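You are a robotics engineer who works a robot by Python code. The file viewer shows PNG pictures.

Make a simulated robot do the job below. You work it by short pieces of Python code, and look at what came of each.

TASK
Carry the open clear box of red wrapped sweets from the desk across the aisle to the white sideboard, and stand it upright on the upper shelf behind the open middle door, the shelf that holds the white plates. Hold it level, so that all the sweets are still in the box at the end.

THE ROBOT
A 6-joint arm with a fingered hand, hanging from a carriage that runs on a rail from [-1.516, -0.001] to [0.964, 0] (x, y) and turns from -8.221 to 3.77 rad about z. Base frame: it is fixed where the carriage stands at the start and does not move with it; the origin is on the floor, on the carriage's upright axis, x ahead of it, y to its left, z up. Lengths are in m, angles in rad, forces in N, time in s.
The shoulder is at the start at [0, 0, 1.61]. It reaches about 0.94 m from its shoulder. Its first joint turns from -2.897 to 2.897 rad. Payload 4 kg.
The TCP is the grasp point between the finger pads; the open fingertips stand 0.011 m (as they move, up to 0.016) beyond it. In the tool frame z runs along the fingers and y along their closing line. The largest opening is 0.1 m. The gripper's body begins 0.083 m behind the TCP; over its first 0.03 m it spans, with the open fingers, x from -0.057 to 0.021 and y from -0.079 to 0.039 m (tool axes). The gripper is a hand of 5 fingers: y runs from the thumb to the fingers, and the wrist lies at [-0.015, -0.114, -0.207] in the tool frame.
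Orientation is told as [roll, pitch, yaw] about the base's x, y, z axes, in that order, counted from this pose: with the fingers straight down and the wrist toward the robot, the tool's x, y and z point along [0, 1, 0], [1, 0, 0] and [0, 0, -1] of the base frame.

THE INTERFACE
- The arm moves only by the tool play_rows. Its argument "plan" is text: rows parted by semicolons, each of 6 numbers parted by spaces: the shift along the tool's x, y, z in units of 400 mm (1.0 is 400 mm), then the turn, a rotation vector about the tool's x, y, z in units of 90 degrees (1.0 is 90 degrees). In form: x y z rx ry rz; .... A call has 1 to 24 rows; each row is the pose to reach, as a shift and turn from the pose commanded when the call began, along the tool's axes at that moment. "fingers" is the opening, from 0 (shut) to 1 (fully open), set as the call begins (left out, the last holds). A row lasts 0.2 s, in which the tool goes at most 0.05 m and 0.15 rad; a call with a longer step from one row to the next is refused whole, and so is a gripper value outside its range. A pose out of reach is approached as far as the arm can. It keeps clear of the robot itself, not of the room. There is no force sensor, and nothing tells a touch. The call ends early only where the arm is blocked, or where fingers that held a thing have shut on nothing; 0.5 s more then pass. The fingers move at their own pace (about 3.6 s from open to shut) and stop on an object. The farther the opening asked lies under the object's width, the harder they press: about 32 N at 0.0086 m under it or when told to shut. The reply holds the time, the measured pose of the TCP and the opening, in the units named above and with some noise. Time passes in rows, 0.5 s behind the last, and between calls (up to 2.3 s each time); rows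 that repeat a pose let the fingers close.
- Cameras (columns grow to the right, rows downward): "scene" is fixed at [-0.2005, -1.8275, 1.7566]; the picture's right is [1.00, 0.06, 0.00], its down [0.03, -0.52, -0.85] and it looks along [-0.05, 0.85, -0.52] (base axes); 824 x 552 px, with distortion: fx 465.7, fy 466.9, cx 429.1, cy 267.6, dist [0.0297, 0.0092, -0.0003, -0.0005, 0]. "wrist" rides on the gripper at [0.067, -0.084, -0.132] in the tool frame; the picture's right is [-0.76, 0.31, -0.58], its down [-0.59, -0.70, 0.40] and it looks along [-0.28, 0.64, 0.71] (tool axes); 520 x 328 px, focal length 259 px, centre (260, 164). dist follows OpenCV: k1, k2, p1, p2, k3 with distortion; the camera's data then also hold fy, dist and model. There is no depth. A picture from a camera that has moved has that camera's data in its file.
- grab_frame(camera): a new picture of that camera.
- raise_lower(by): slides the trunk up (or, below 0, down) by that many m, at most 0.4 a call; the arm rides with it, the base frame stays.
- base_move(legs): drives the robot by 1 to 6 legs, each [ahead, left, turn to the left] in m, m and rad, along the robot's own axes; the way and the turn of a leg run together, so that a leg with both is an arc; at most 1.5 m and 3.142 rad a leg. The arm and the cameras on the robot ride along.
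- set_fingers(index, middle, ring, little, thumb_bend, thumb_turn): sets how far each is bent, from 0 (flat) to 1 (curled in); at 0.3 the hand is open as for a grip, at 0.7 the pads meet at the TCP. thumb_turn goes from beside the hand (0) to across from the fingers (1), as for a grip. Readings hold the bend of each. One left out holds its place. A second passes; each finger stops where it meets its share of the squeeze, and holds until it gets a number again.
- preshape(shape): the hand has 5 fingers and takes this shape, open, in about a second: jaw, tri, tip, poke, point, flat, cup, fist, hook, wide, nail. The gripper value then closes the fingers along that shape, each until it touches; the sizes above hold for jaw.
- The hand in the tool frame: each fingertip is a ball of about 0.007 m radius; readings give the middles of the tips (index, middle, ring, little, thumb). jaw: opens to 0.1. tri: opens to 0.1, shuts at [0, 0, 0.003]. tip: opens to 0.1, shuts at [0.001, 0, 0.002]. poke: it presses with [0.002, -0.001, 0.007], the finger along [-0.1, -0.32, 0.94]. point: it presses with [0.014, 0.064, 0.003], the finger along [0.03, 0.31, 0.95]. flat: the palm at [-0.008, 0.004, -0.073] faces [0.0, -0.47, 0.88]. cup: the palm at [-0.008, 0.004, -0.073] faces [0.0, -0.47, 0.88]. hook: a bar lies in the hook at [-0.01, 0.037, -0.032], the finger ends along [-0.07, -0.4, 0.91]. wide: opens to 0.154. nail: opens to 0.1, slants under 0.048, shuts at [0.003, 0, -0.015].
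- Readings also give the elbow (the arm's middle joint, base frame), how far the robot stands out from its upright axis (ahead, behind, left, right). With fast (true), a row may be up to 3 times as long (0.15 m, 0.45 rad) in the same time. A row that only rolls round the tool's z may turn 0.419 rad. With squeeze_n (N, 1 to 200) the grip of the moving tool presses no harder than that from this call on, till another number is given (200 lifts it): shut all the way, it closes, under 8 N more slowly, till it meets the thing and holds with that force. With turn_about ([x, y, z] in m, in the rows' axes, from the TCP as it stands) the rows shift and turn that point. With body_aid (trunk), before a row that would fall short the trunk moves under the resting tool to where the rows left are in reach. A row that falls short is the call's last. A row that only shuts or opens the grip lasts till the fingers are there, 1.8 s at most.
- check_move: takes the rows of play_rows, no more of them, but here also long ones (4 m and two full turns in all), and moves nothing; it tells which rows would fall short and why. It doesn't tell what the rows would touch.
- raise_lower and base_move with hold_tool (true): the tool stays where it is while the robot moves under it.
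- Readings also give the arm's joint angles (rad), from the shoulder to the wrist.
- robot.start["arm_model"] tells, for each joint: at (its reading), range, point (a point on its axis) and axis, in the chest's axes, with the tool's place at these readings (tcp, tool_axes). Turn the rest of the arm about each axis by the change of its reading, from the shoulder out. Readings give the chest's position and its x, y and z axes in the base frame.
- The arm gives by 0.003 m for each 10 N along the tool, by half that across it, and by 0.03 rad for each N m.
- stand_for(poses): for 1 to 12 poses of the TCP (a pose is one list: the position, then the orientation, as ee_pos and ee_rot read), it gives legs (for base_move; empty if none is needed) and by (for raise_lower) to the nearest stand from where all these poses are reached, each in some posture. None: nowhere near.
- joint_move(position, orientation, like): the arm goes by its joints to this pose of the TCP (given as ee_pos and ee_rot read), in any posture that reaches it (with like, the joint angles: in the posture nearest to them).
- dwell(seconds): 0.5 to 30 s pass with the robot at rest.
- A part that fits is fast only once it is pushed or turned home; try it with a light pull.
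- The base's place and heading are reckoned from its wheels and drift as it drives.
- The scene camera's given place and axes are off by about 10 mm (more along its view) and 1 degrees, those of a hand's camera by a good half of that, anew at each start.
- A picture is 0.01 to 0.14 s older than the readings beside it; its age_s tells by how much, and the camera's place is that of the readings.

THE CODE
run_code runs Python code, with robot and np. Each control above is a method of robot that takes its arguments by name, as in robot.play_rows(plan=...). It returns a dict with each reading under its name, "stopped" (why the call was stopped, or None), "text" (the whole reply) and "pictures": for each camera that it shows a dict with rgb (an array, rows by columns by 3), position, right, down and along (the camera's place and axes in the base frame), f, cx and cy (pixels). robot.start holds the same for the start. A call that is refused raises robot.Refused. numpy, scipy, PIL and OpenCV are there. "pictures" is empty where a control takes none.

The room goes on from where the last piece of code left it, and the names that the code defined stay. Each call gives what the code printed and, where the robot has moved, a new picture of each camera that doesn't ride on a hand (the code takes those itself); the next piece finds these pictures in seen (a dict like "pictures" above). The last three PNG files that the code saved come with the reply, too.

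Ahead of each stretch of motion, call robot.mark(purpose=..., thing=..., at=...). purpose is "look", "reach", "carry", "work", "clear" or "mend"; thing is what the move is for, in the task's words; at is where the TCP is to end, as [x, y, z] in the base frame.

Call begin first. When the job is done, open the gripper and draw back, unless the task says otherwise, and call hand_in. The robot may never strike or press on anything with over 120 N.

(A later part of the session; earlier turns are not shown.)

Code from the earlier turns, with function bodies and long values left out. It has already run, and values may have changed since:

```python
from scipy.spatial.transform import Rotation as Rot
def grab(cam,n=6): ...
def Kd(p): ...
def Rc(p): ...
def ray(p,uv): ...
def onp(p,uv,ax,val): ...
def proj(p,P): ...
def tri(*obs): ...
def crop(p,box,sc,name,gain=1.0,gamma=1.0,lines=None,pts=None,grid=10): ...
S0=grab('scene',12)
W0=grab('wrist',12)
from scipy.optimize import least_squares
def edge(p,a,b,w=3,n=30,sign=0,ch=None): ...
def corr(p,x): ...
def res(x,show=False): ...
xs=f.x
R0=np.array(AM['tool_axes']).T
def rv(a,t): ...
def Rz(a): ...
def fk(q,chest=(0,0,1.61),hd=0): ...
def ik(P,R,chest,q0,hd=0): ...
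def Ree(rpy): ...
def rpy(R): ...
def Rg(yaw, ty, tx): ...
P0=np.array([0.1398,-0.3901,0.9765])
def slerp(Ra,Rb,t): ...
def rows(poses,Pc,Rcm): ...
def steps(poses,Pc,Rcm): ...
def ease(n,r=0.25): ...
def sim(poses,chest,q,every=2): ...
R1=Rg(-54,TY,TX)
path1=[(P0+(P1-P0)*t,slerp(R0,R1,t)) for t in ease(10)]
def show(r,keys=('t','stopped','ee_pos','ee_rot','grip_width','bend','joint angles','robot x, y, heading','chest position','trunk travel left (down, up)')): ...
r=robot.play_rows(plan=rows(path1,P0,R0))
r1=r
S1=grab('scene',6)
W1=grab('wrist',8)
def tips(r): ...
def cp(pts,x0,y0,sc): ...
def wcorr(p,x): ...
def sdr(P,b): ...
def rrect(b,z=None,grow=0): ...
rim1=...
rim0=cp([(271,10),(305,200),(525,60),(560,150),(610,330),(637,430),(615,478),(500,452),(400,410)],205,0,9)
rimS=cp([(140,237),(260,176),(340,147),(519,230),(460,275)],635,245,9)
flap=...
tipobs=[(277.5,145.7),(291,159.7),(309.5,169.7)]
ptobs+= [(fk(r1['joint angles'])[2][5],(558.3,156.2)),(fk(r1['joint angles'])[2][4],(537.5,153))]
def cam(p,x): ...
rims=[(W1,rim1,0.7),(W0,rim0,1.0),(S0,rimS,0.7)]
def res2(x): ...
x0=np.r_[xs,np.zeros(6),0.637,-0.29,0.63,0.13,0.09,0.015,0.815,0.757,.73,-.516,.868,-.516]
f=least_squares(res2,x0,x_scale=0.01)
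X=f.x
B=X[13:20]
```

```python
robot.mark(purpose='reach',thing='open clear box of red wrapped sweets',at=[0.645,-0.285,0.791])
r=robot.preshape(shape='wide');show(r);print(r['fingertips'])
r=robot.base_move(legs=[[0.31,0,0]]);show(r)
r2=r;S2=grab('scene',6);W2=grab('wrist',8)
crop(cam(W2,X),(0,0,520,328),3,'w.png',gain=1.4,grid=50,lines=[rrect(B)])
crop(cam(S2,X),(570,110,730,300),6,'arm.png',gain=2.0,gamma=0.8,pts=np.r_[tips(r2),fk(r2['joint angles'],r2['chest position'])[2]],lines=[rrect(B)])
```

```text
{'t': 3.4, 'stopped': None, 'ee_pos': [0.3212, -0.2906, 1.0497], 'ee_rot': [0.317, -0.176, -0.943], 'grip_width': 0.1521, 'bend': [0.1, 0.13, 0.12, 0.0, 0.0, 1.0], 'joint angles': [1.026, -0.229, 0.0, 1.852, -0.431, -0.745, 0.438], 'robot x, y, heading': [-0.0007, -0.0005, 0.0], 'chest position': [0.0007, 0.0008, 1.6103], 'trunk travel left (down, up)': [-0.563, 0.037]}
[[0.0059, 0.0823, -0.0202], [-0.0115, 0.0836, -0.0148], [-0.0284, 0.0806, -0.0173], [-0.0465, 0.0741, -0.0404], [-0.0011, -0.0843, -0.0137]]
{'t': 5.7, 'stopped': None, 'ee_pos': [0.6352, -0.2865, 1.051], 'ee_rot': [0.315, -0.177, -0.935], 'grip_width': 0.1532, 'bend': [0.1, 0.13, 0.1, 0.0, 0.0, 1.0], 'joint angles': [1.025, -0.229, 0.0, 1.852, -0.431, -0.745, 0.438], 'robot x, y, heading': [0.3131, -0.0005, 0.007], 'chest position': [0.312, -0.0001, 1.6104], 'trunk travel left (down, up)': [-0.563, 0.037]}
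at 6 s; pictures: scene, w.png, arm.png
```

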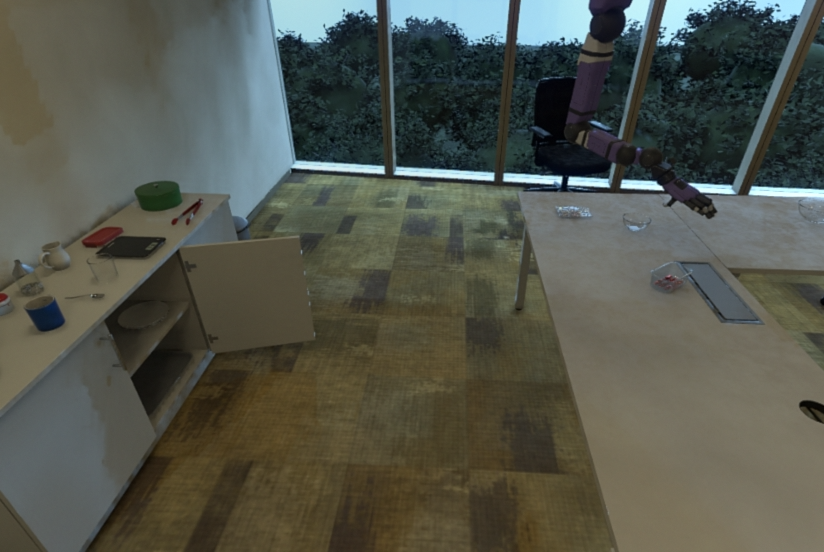

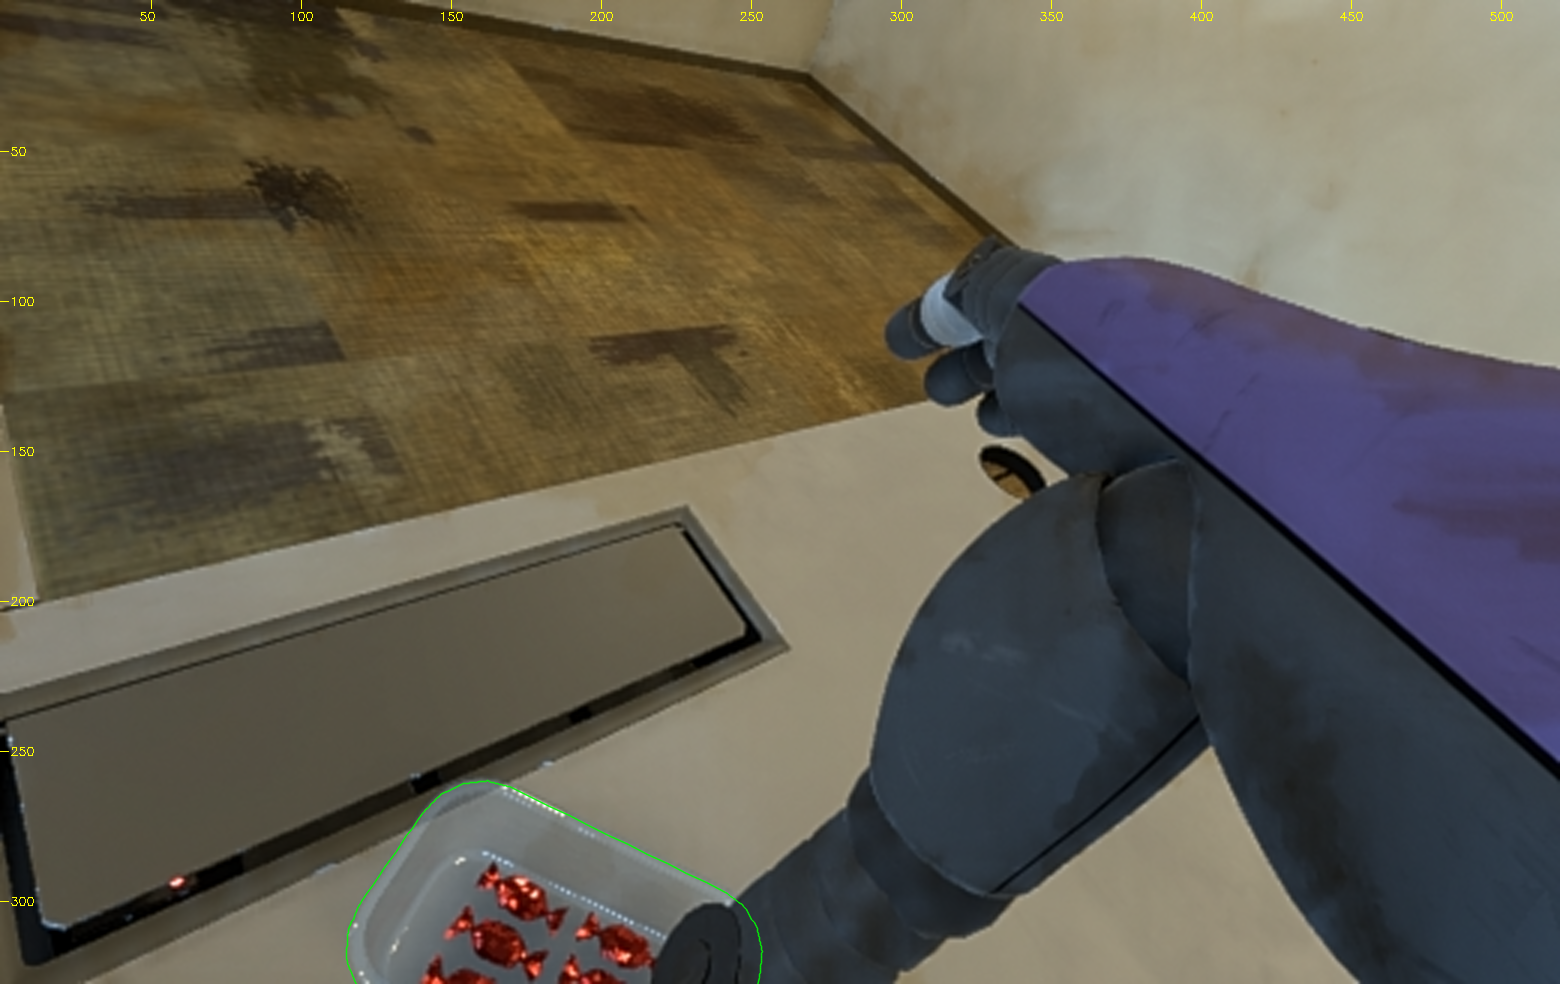

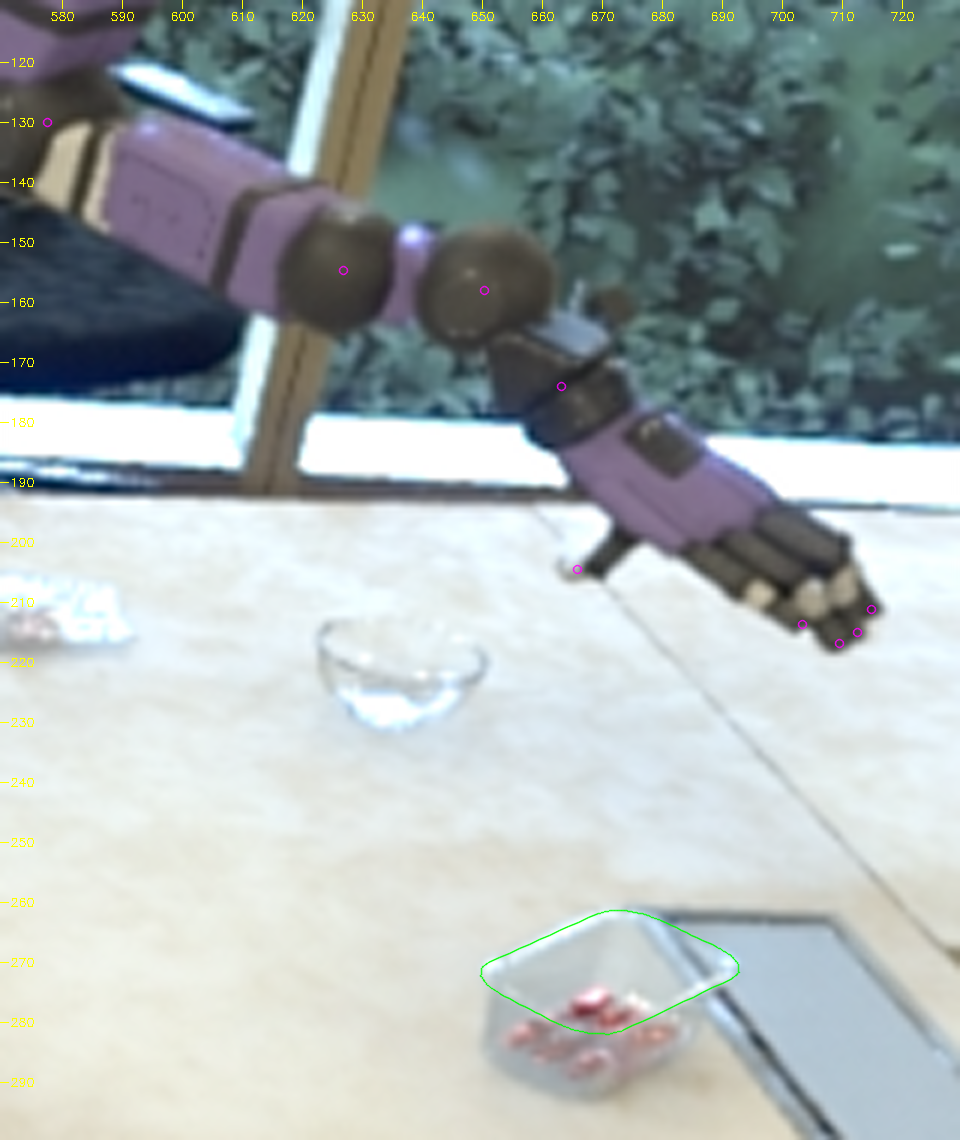

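```python
r=robot.raise_lower(by=-0.19);show(r)
r3=r;S3=grab('scene',6);W3=grab('wrist',8)
crop(cam(W3,X),(0,0,520,328),3,'w.png',gain=1.4,grid=50,lines=[rrect(B)])
crop(cam(W3,X),(110,120,350,328),5,'w2.png',gain=1.5,grid=10)
crop(cam(W2,X),(100,150,280,328),6,'w3.png',gain=1.5,grid=10)
```

```text
{'t': 8.5, 'stopped': None, 'ee_pos': [0.635, -0.2874, 0.8628], 'ee_rot': [0.315, -0.177, -0.935], 'grip_width': 0.1532, 'bend': [0.1, 0.13, 0.1, 0.0, 0.0, 1.0], 'joint angles': [1.026, -0.229, 0.0, 1.855, -0.435, -0.747, 0.44], 'robot x, y, heading': [0.3143, -0.0022, 0.011], 'chest position': [0.3124, -0.0004, 1.4202], 'trunk travel left (down, up)': [-0.373, 0.227]}
at 9 s; pictures: scene, w.png, w2.png, w3.png
```

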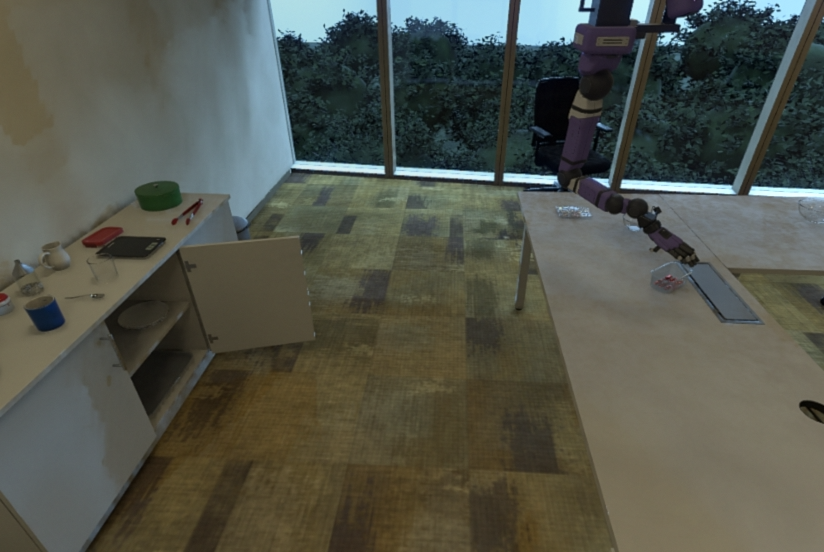

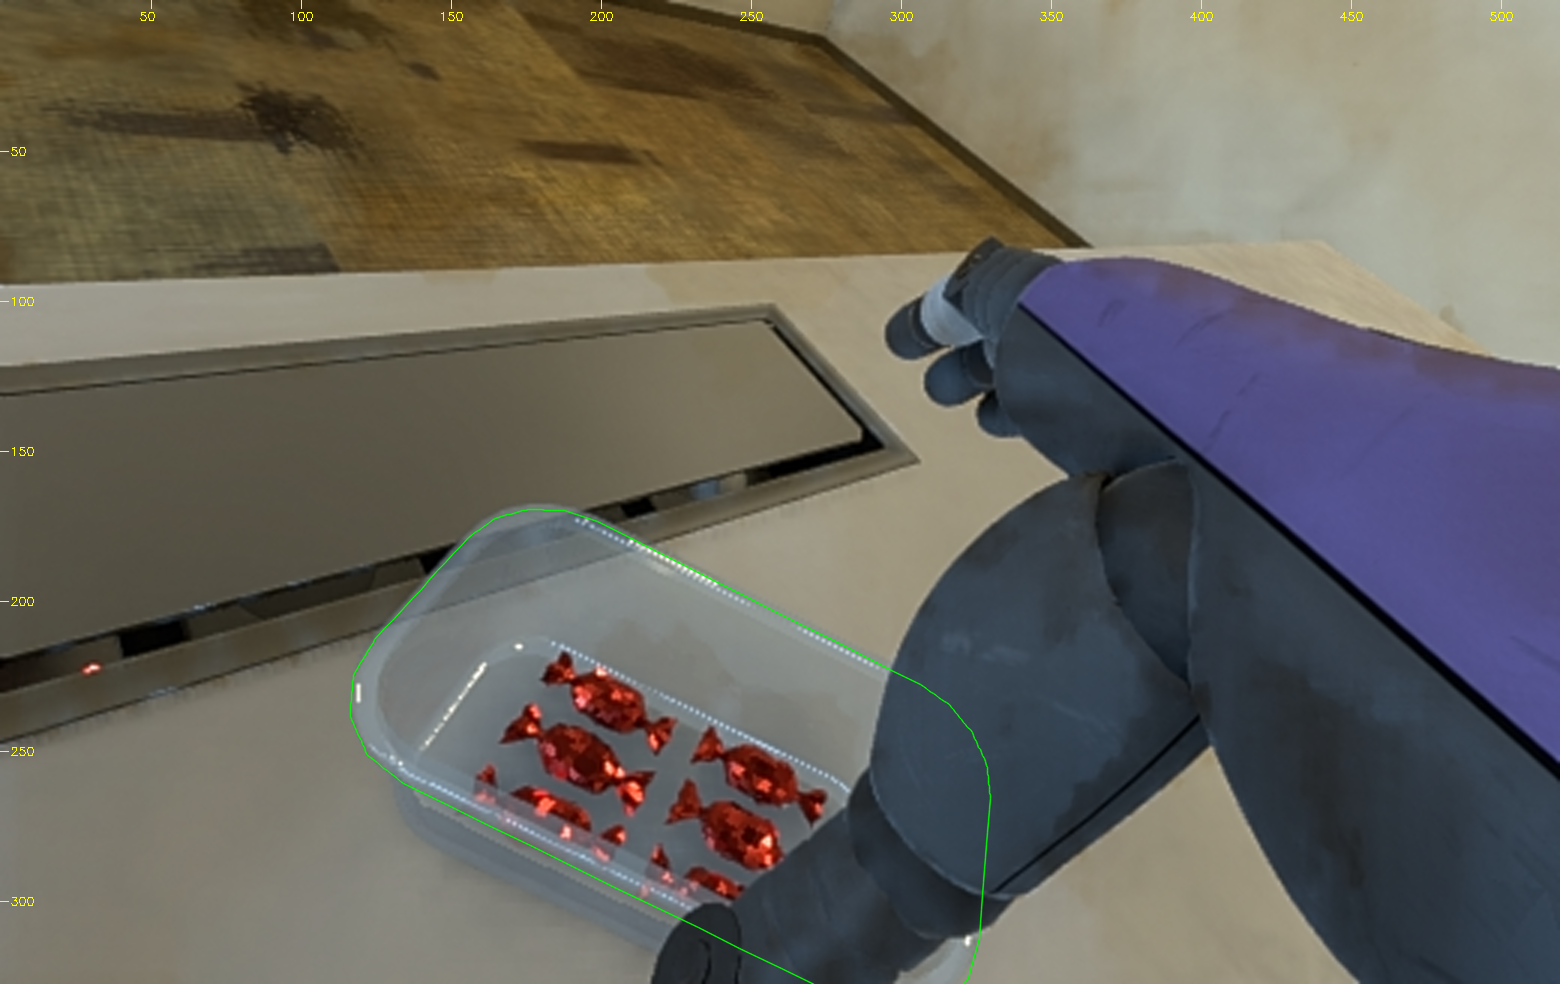

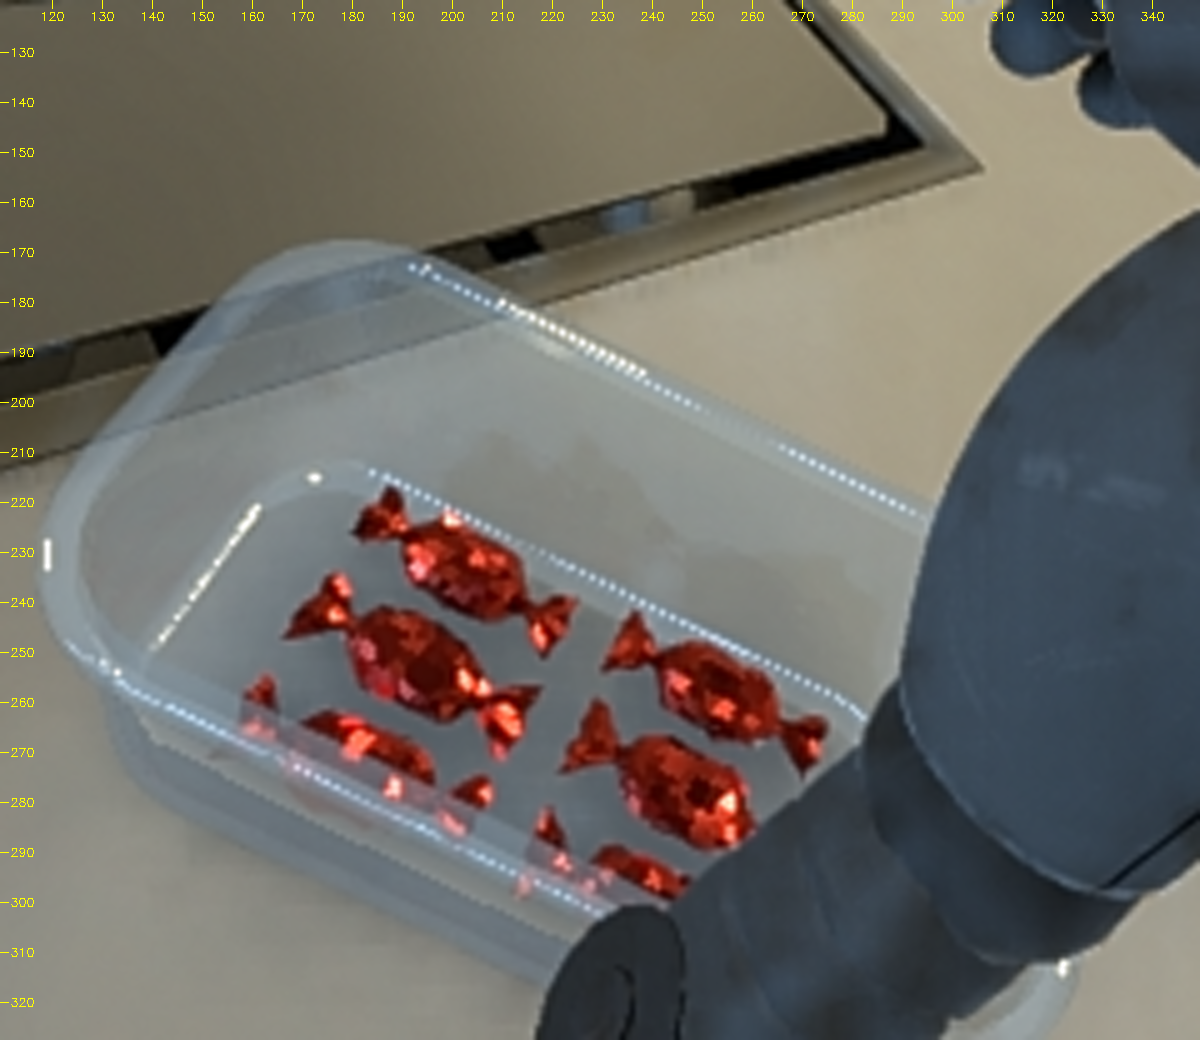

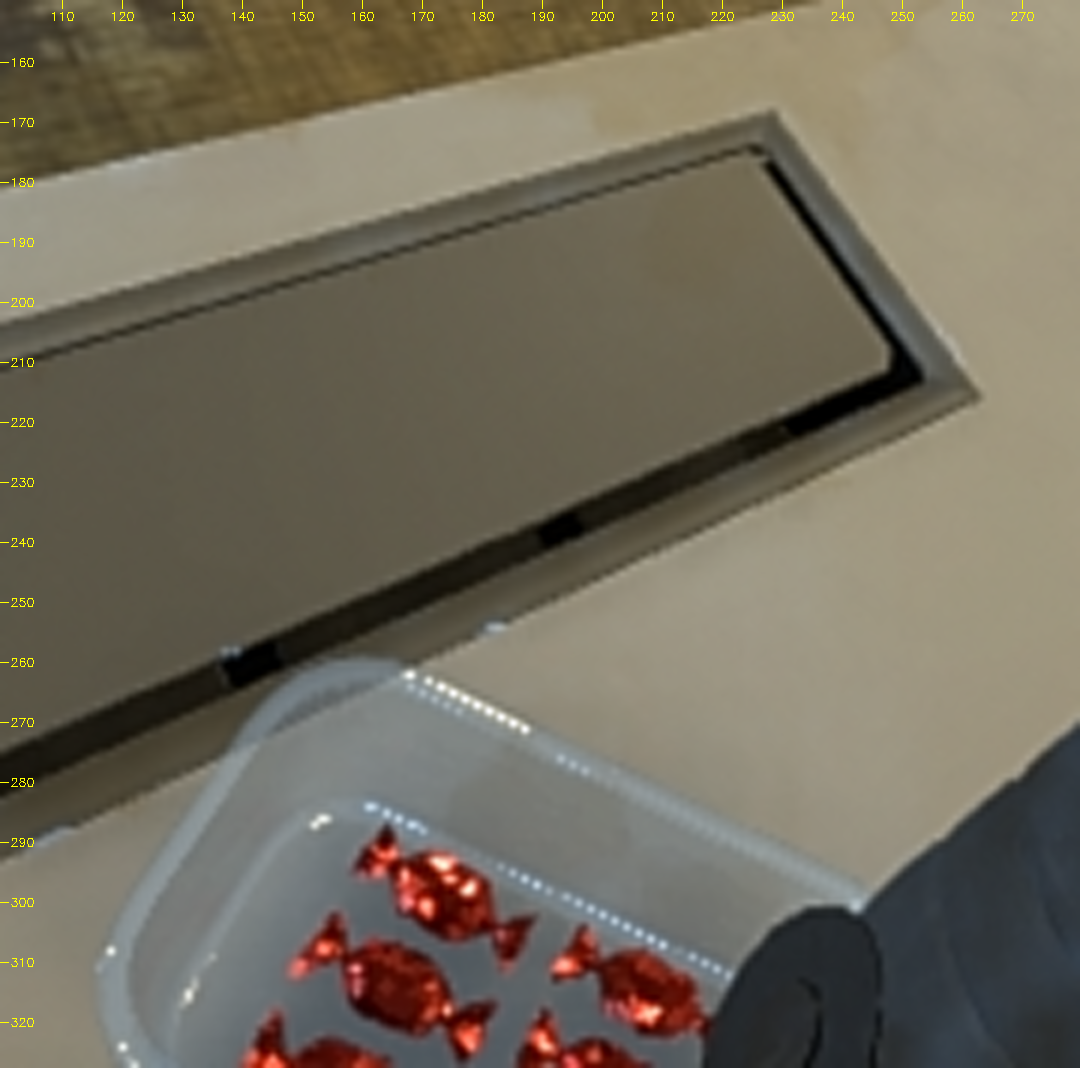

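```python
rim3=cp([(38,570),(50,500),(92,438),(165,357),(215,300),(280,250),(345,238),(420,253),(600,346),(750,425),(920,511),(1077,975),(1060,1025),(60,640),(110,686),(300,778),(450,850),(590,918)],110,120,5)
rim2=cp([(97,985),(120,912),(225,752),(280,682),(345,657),(415,668),(600,755),(850,878),(112,1055)],100,150,6)
rims+=[(W2,rim2,0.7),(W3,rim3,0.7)]
flap[0]+=[(W2,tuple(cp((984,397),100,150,6))),(W3,tuple(cp((985,169),110,120,5)))]
flap[1]+=[(W2,tuple(cp((775,109),100,150,6))),(W3,(257.7,100.7))]
_cam=cam
def shift(p,d,c):
    q=dict(p);R=Rz(d[2]);c=np.array(c)
    q['position']=c+R@(p['position']-c)+[d[0],d[1],0]
    for k in('right','down','along'): q[k]=R@p[k]
    return q
def cam(p,x):
    c=_cam(p,x)
    if len(x)>25 and (p is W2 or p is W3): c=shift(c,x[25:28],(0.312,0,0))
    return c
f=least_squares(lambda x:np.r_[res2(x),x[25:28]/[.003,.001,.005]],np.r_[X[:25],0,0,0],x_scale=0.01);X=f.x
print('scene',np.degrees(X[:3]),X[3:6],'wrist',np.degrees(X[7:10]),X[10:13]);print('box',X[13:20],np.degrees(X[15]),'desk',X[20:])
print(np.sqrt(np.mean(f.fun**2)),np.abs(f.fun).max()); print(np.sqrt(np.diag(np.linalg.inv(f.jac.T@f.jac))))
B=X[13:20]
crop(cam(W3,X),(110,120,350,328),5,'w2.png',gain=1.5,lines=[rrect(B),rrect(B,X[20]-.002,-0.012)])
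g=[robot.grab_frame(camera='wrist') for _ in range(2)];print(g[0].keys())
```

```text
scene [-0.4586 -0.4091 -0.5088] [-0.0029 -0.0015  0.0005] wrist [0.3584 0.354  0.2777] [-0.0008  0.0022  0.0006]
box [ 0.641  -0.2885  0.611   0.1647  0.0905  0.0255  0.8083] 35.006988087910266 desk [ 0.752   0.733  -0.5167  0.8742 -0.5167 -0.0009  0.0002  0.    ]
0.4765487075585626 1.553891996490498
[0.0008 0.0008 0.0033 0.0053 0.0044 0.002  0.0034 0.0023 0.0022 0.0029 0.0009 0.0009 0.0022 0.0017 0.0017 0.0079 0.001  0.0006 0.0012 0.0014 0.0019
 0.0021 0.0019 0.0026 0.0023 0.0016 0.0009 0.0028]
dict_keys(['stopped', 'text', 'taken', 'pictures'])
at 9 s; pictures: w2.png
```

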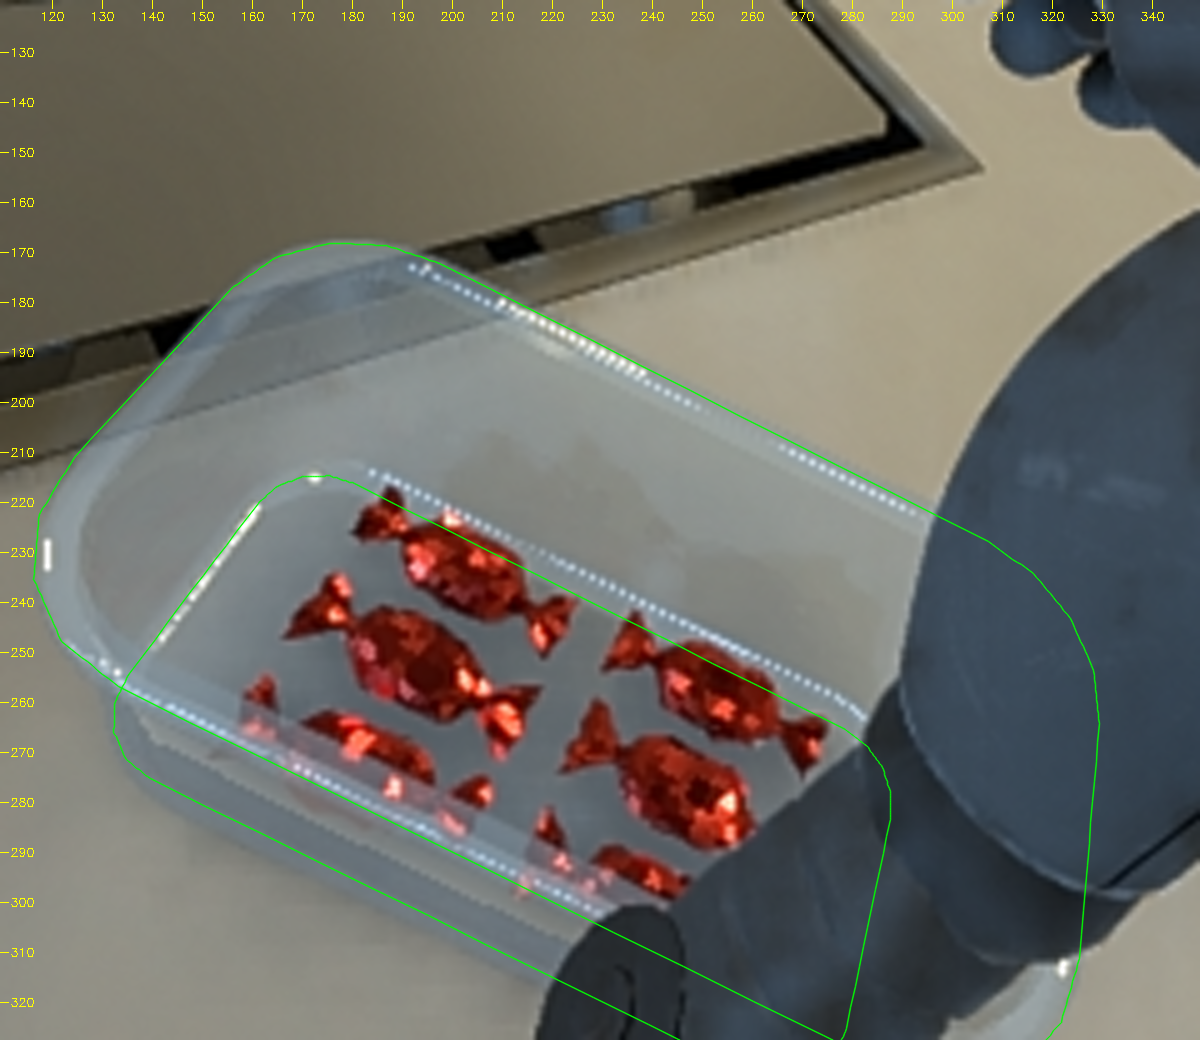

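```python
TY,TX=22,5
d=np.array([np.cos(B[2]),np.sin(B[2]),0])
Pg=np.array([B[0]+0.0009,B[1]-0.0002,0.7905])+0.006*d;Rgr=Rg(-55,TY,TX)
Pc=np.array([0.635,-0.287,0.8615]);Rcm=Rz(0.0075)@R1
path=[(Pc+(Pg-Pc)*np.array([min(1,1.5*t),min(1,1.5*t),t]),slerp(Rcm,Rgr,min(1,1.5*t))) for t in ease(6,.3)]
print(Pg,steps(path,Pc,Rcm))
robot.mark(purpose='reach',thing='open clear box of red wrapped sweets',at=Pg.round(3).tolist())
r=robot.play_rows(plan=rows(path,Pc,Rcm),fingers=0.78);show(r);print(r['fingertips'],rpy(Rgr));print(tips(r))
Pc,Rcm=Pg.copy(),Rgr.copy()
r4=r;S4=grab('scene',6);W4=grab('wrist',8)
crop(cam(W4,X),(0,0,520,328),3,'w.png',gain=1.4,grid=50,lines=[rrect(B)],pts=tips(r))
crop(cam(S4,X),(620,210,720,310),10,'arm.png',gain=1.6,gamma=0.8,pts=tips(r))
```

```text
[ 0.6468 -0.2853  0.7905] (np.float64(0.017345188693418376), 0.03996249160910062)
{'t': 10.9, 'stopped': None, 'ee_pos': [0.6481, -0.2853, 0.79], 'ee_rot': [0.382, -0.09, -0.961], 'grip_width': 0.1188, 'bend': [0.24, 0.24, 0.23, 0.16, 0.0, 1.0], 'joint angles': [1.012, -0.15, 0.0, 1.578, -0.415, -0.625, 0.457], 'robot x, y, heading': [0.3143, -0.0022, 0.011], 'chest position': [0.3125, -0.0005, 1.4202], 'trunk travel left (down, up)': [-0.373, 0.227]}
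[[0.0062, 0.066, -0.0055], [-0.0114, 0.067, -0.0022], [-0.0283, 0.0687, -0.0062], [-0.0429, 0.064, -0.0279], [-0.0006, -0.0681, -0.0021]] [ 0.384  -0.0873 -0.9599]
[[ 0.6884 -0.3365  0.8033]
 [ 0.6771 -0.3467  0.7938]
 [ 0.6641 -0.3581  0.7914]
 [ 0.6429 -0.3656  0.8056]
 [ 0.6081 -0.2303  0.7856]]
at 11 s; pictures: scene, w.png, arm.png
```

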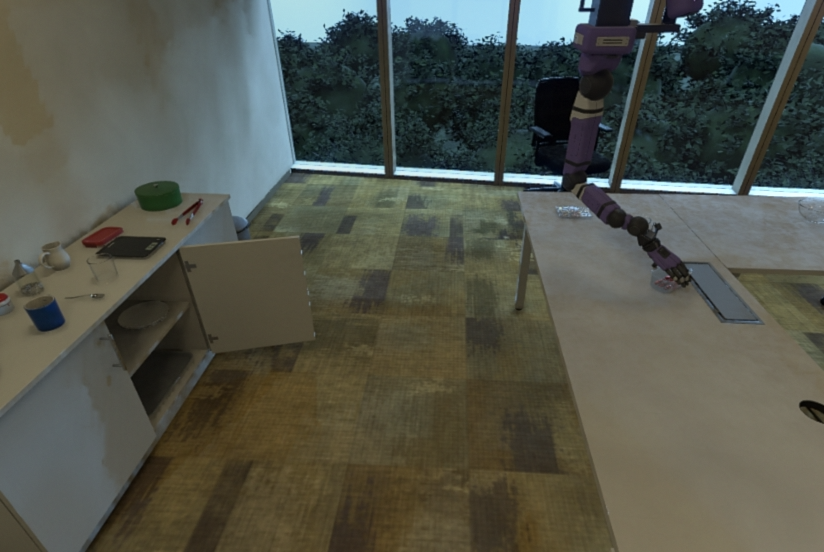

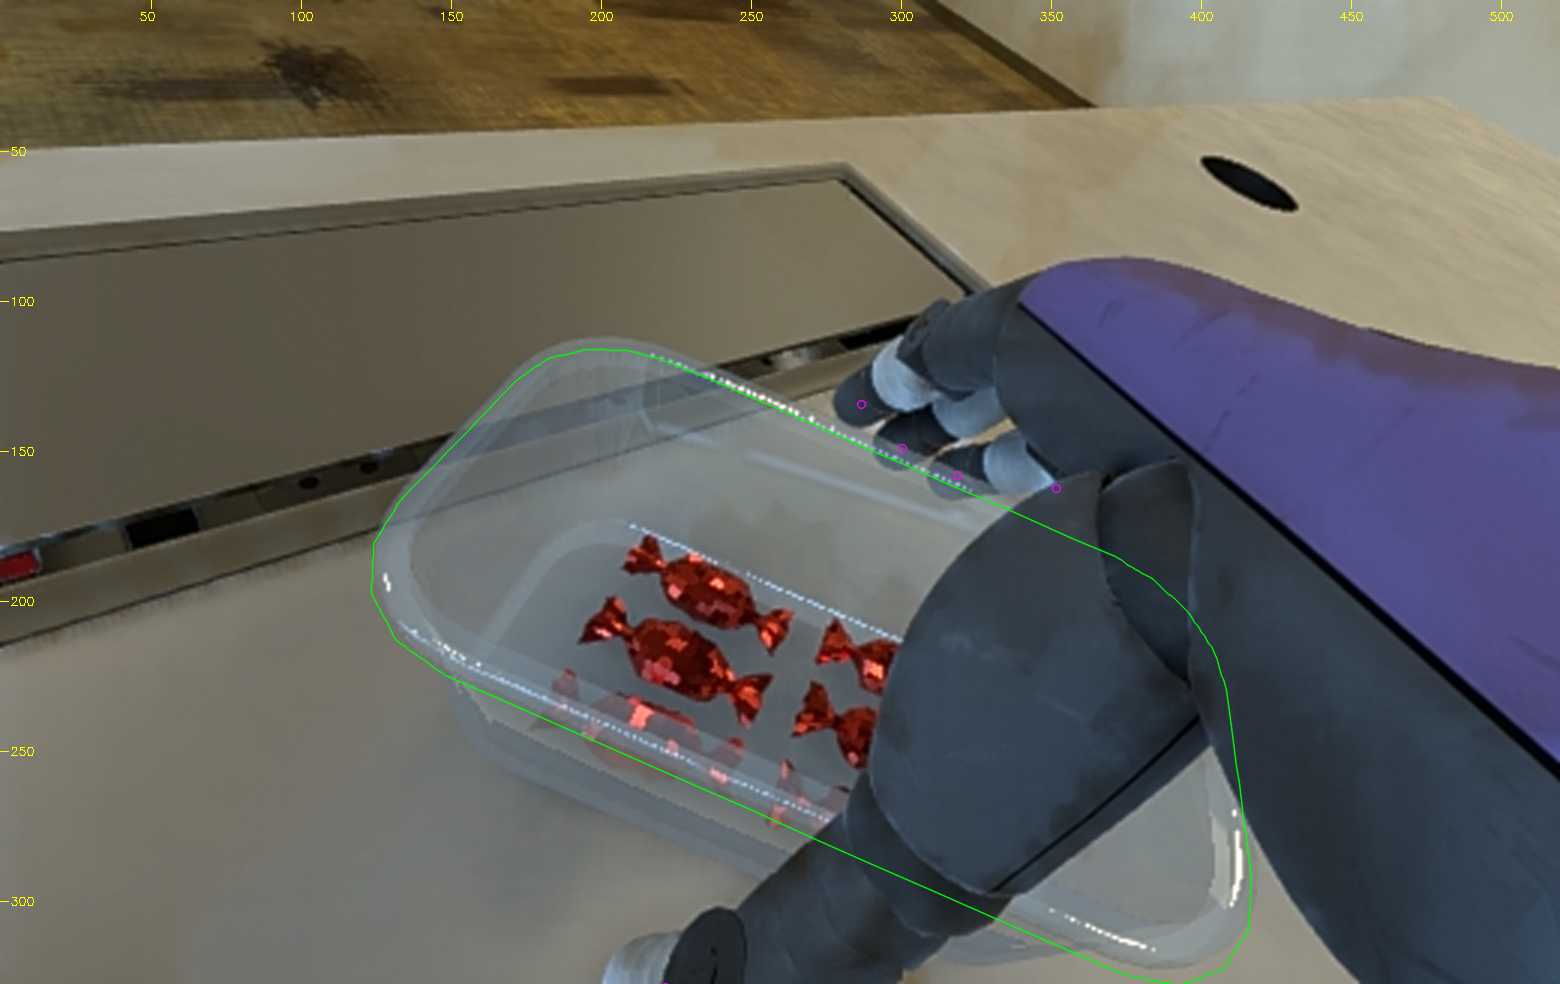

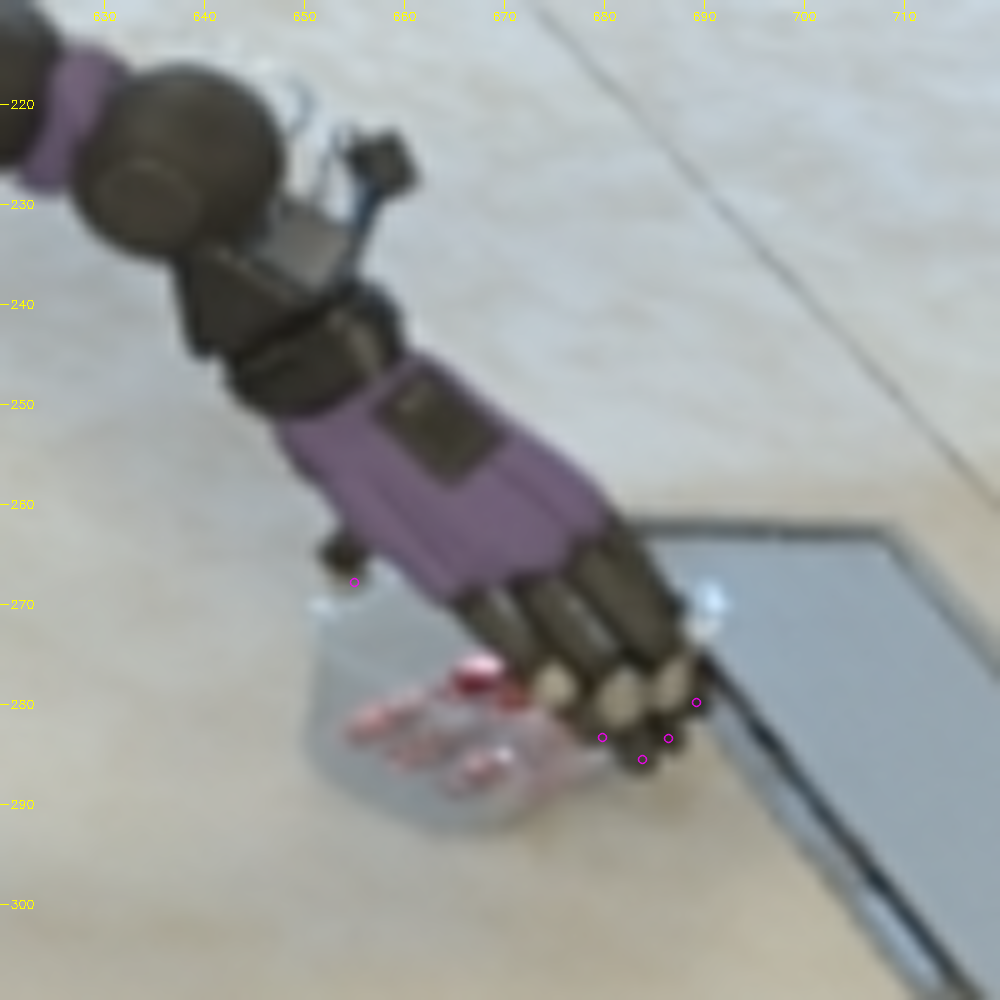

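```python
print(proj(cam(W4,X),np.r_[X[23:25],X[20]]))
r=robot.play_rows(plan='0 0 0 0 0 0',fingers=0,squeeze_n=12);print(r['text']);print(tips(r))
r5=r;S5=grab('scene',6);W5=grab('wrist',8)
crop(cam(W5,X),(0,0,520,328),3,'w.png',gain=1.4,grid=50,lines=[rrect(B)],pts=tips(r))
crop(cam(S5,X),(620,210,720,310),10,'arm.png',gain=1.6,gamma=0.8,pts=tips(r))
```

```text
[[282.1794  55.1099]]
t: 13.4
ee_pos: [0.6477, -0.2852, 0.7897]
ee_rot: [0.385, -0.087, -0.963]
grip_width: 0.0864
shape: wide
bend: [0.33, 0.43, 0.28, 0.16, 0.35, 0.98]
fingertips: [[0.0056, 0.0532, 0.0017], [-0.0108, 0.0406, 0.0035], [-0.0271, 0.0609, -0.0014], [-0.0429, 0.064, -0.0279], [0.0004, -0.0521, 0.0027]]
joint angles: [1.014, -0.15, 0.0, 1.578, -0.417, -0.623, 0.461]
elbow: [0.3042, 0.0167, 1.0482]
joints allow a turn about the tool's z of: [1.571, -1.396]
trunk travel left (down, up): [-0.373, 0.227]
robot x, y, heading: [0.3143, -0.0022, 0.011]
stands out: [0.378, 0.097, 0.097, 0.379]
chest position: [0.3125, -0.0005, 1.4202]
chest axes: [[1.0, 0.008, 0.0001], [-0.008, 1.0, -0.0001], [-0.0001, 0.0001, 1.0]]
[[ 0.6827 -0.3253  0.7948]
 [ 0.664  -0.3239  0.786 ]
 [ 0.6617 -0.3503  0.7861]
 [ 0.6424 -0.3655  0.805 ]
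 [ 0.6193 -0.242   0.7828]]
at 13 s; pictures: scene, w.png, arm.png
```

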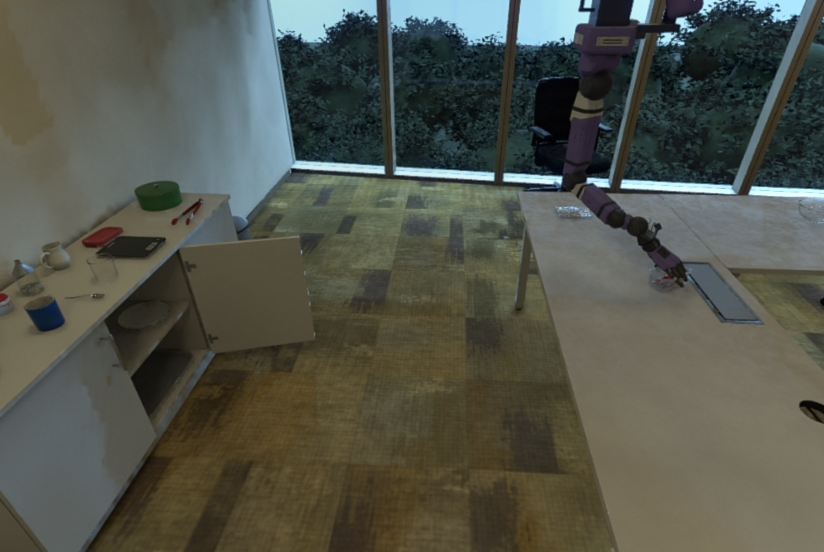

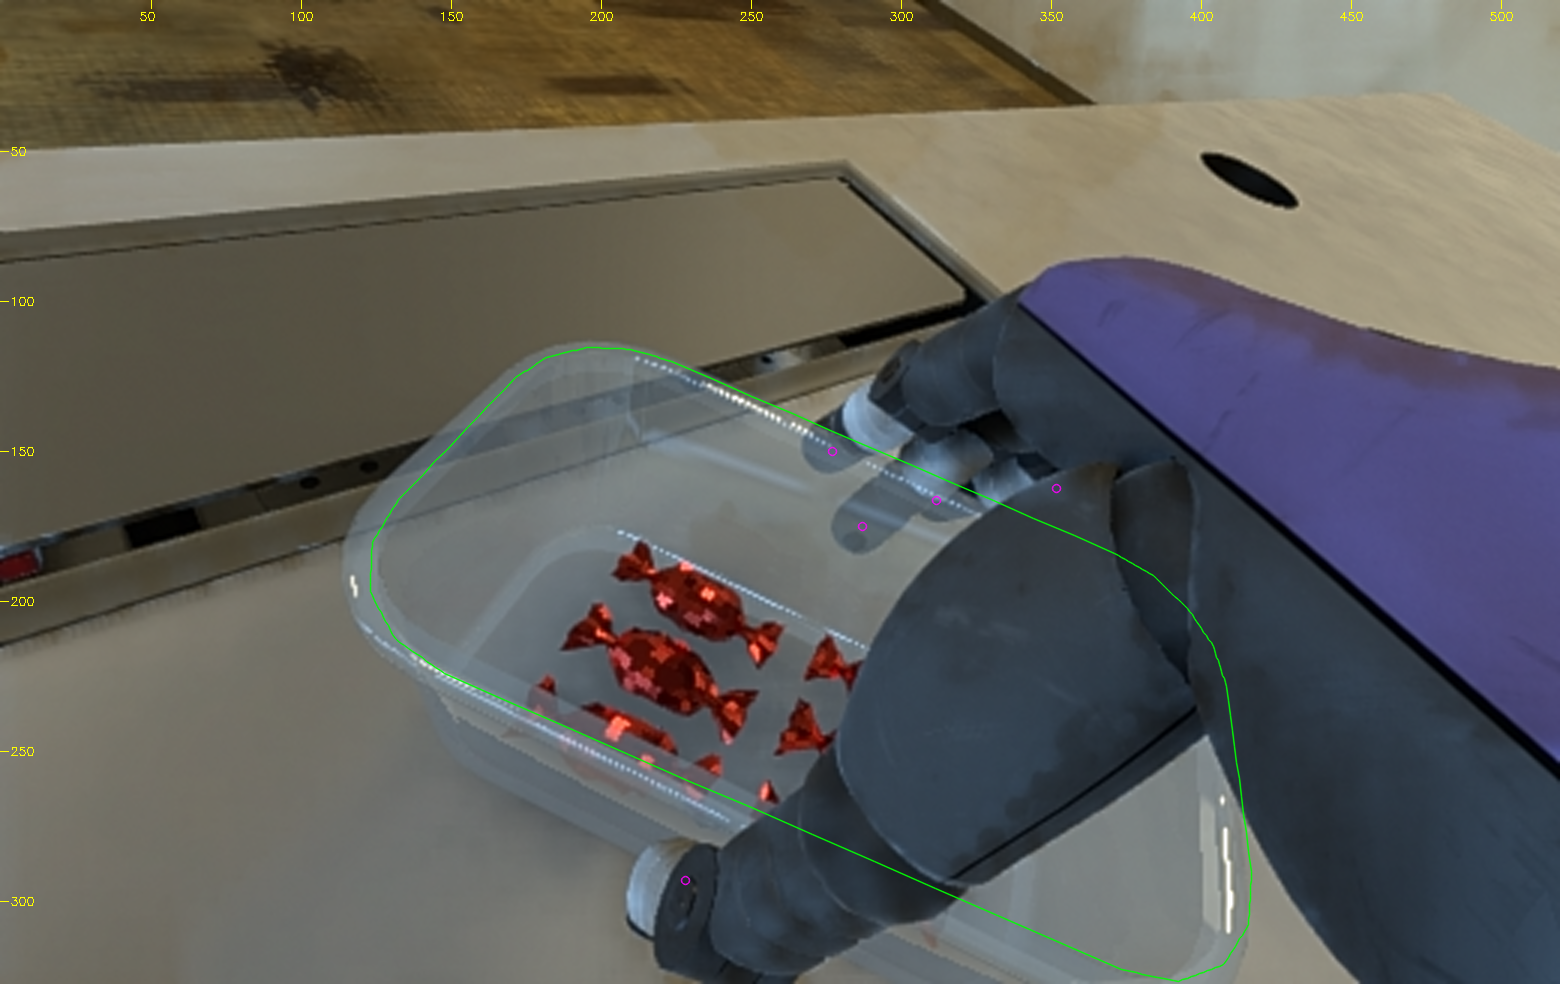

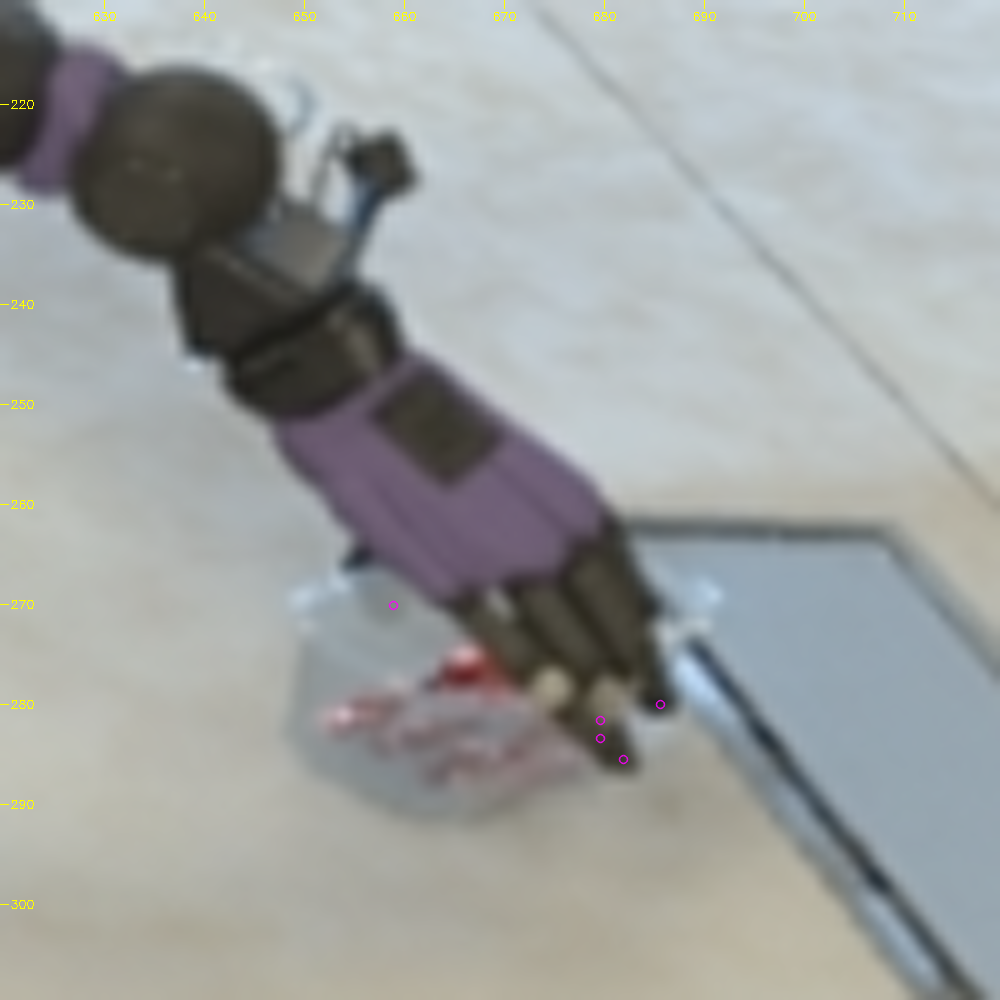

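```python
robot.mark(purpose='carry',thing='open clear box of red wrapped sweets',at=[-1.535,-0.425,0.448])
Pl=Pc+[0,0,0.06]
path=[(Pc+(Pl-Pc)*t,Rcm) for t in ease(6,.4)]
r=robot.play_rows(plan=rows(path,Pc,Rcm));show(r);print(r['fingertips'])
Pc=Pl
r6=r;S6=grab('scene',6);W6=grab('wrist',8)
crop(cam(W6,X),(0,0,520,328),3,'w.png',gain=1.4,grid=50,lines=[rrect(B,B[6]+.06)],pts=tips(r))
crop(cam(S6,X),(620,200,720,300),10,'arm.png',gain=1.6,gamma=0.8,pts=tips(r))
crop(W6,(100,100,430,328),5,'w2.png',gain=1.6,grid=10)
```

```text
{'t': 15.0, 'stopped': None, 'ee_pos': [0.6458, -0.2852, 0.8492], 'ee_rot': [0.385, -0.087, -0.963], 'grip_width': 0.0867, 'bend': [0.34, 0.43, 0.28, 0.16, 0.34, 0.99], 'joint angles': [1.038, -0.171, 0.0, 1.782, -0.511, -0.791, 0.567], 'robot x, y, heading': [0.3143, -0.0022, 0.011], 'chest position': [0.3124, -0.0004, 1.4202], 'trunk travel left (down, up)': [-0.373, 0.227]}
[[0.0067, 0.0521, 0.0004], [-0.011, 0.0398, 0.0039], [-0.0271, 0.0609, -0.0014], [-0.0429, 0.064, -0.0279], [-0.0005, -0.0528, 0.0026]]
at 15 s; pictures: scene, w.png, arm.png, w2.png
```

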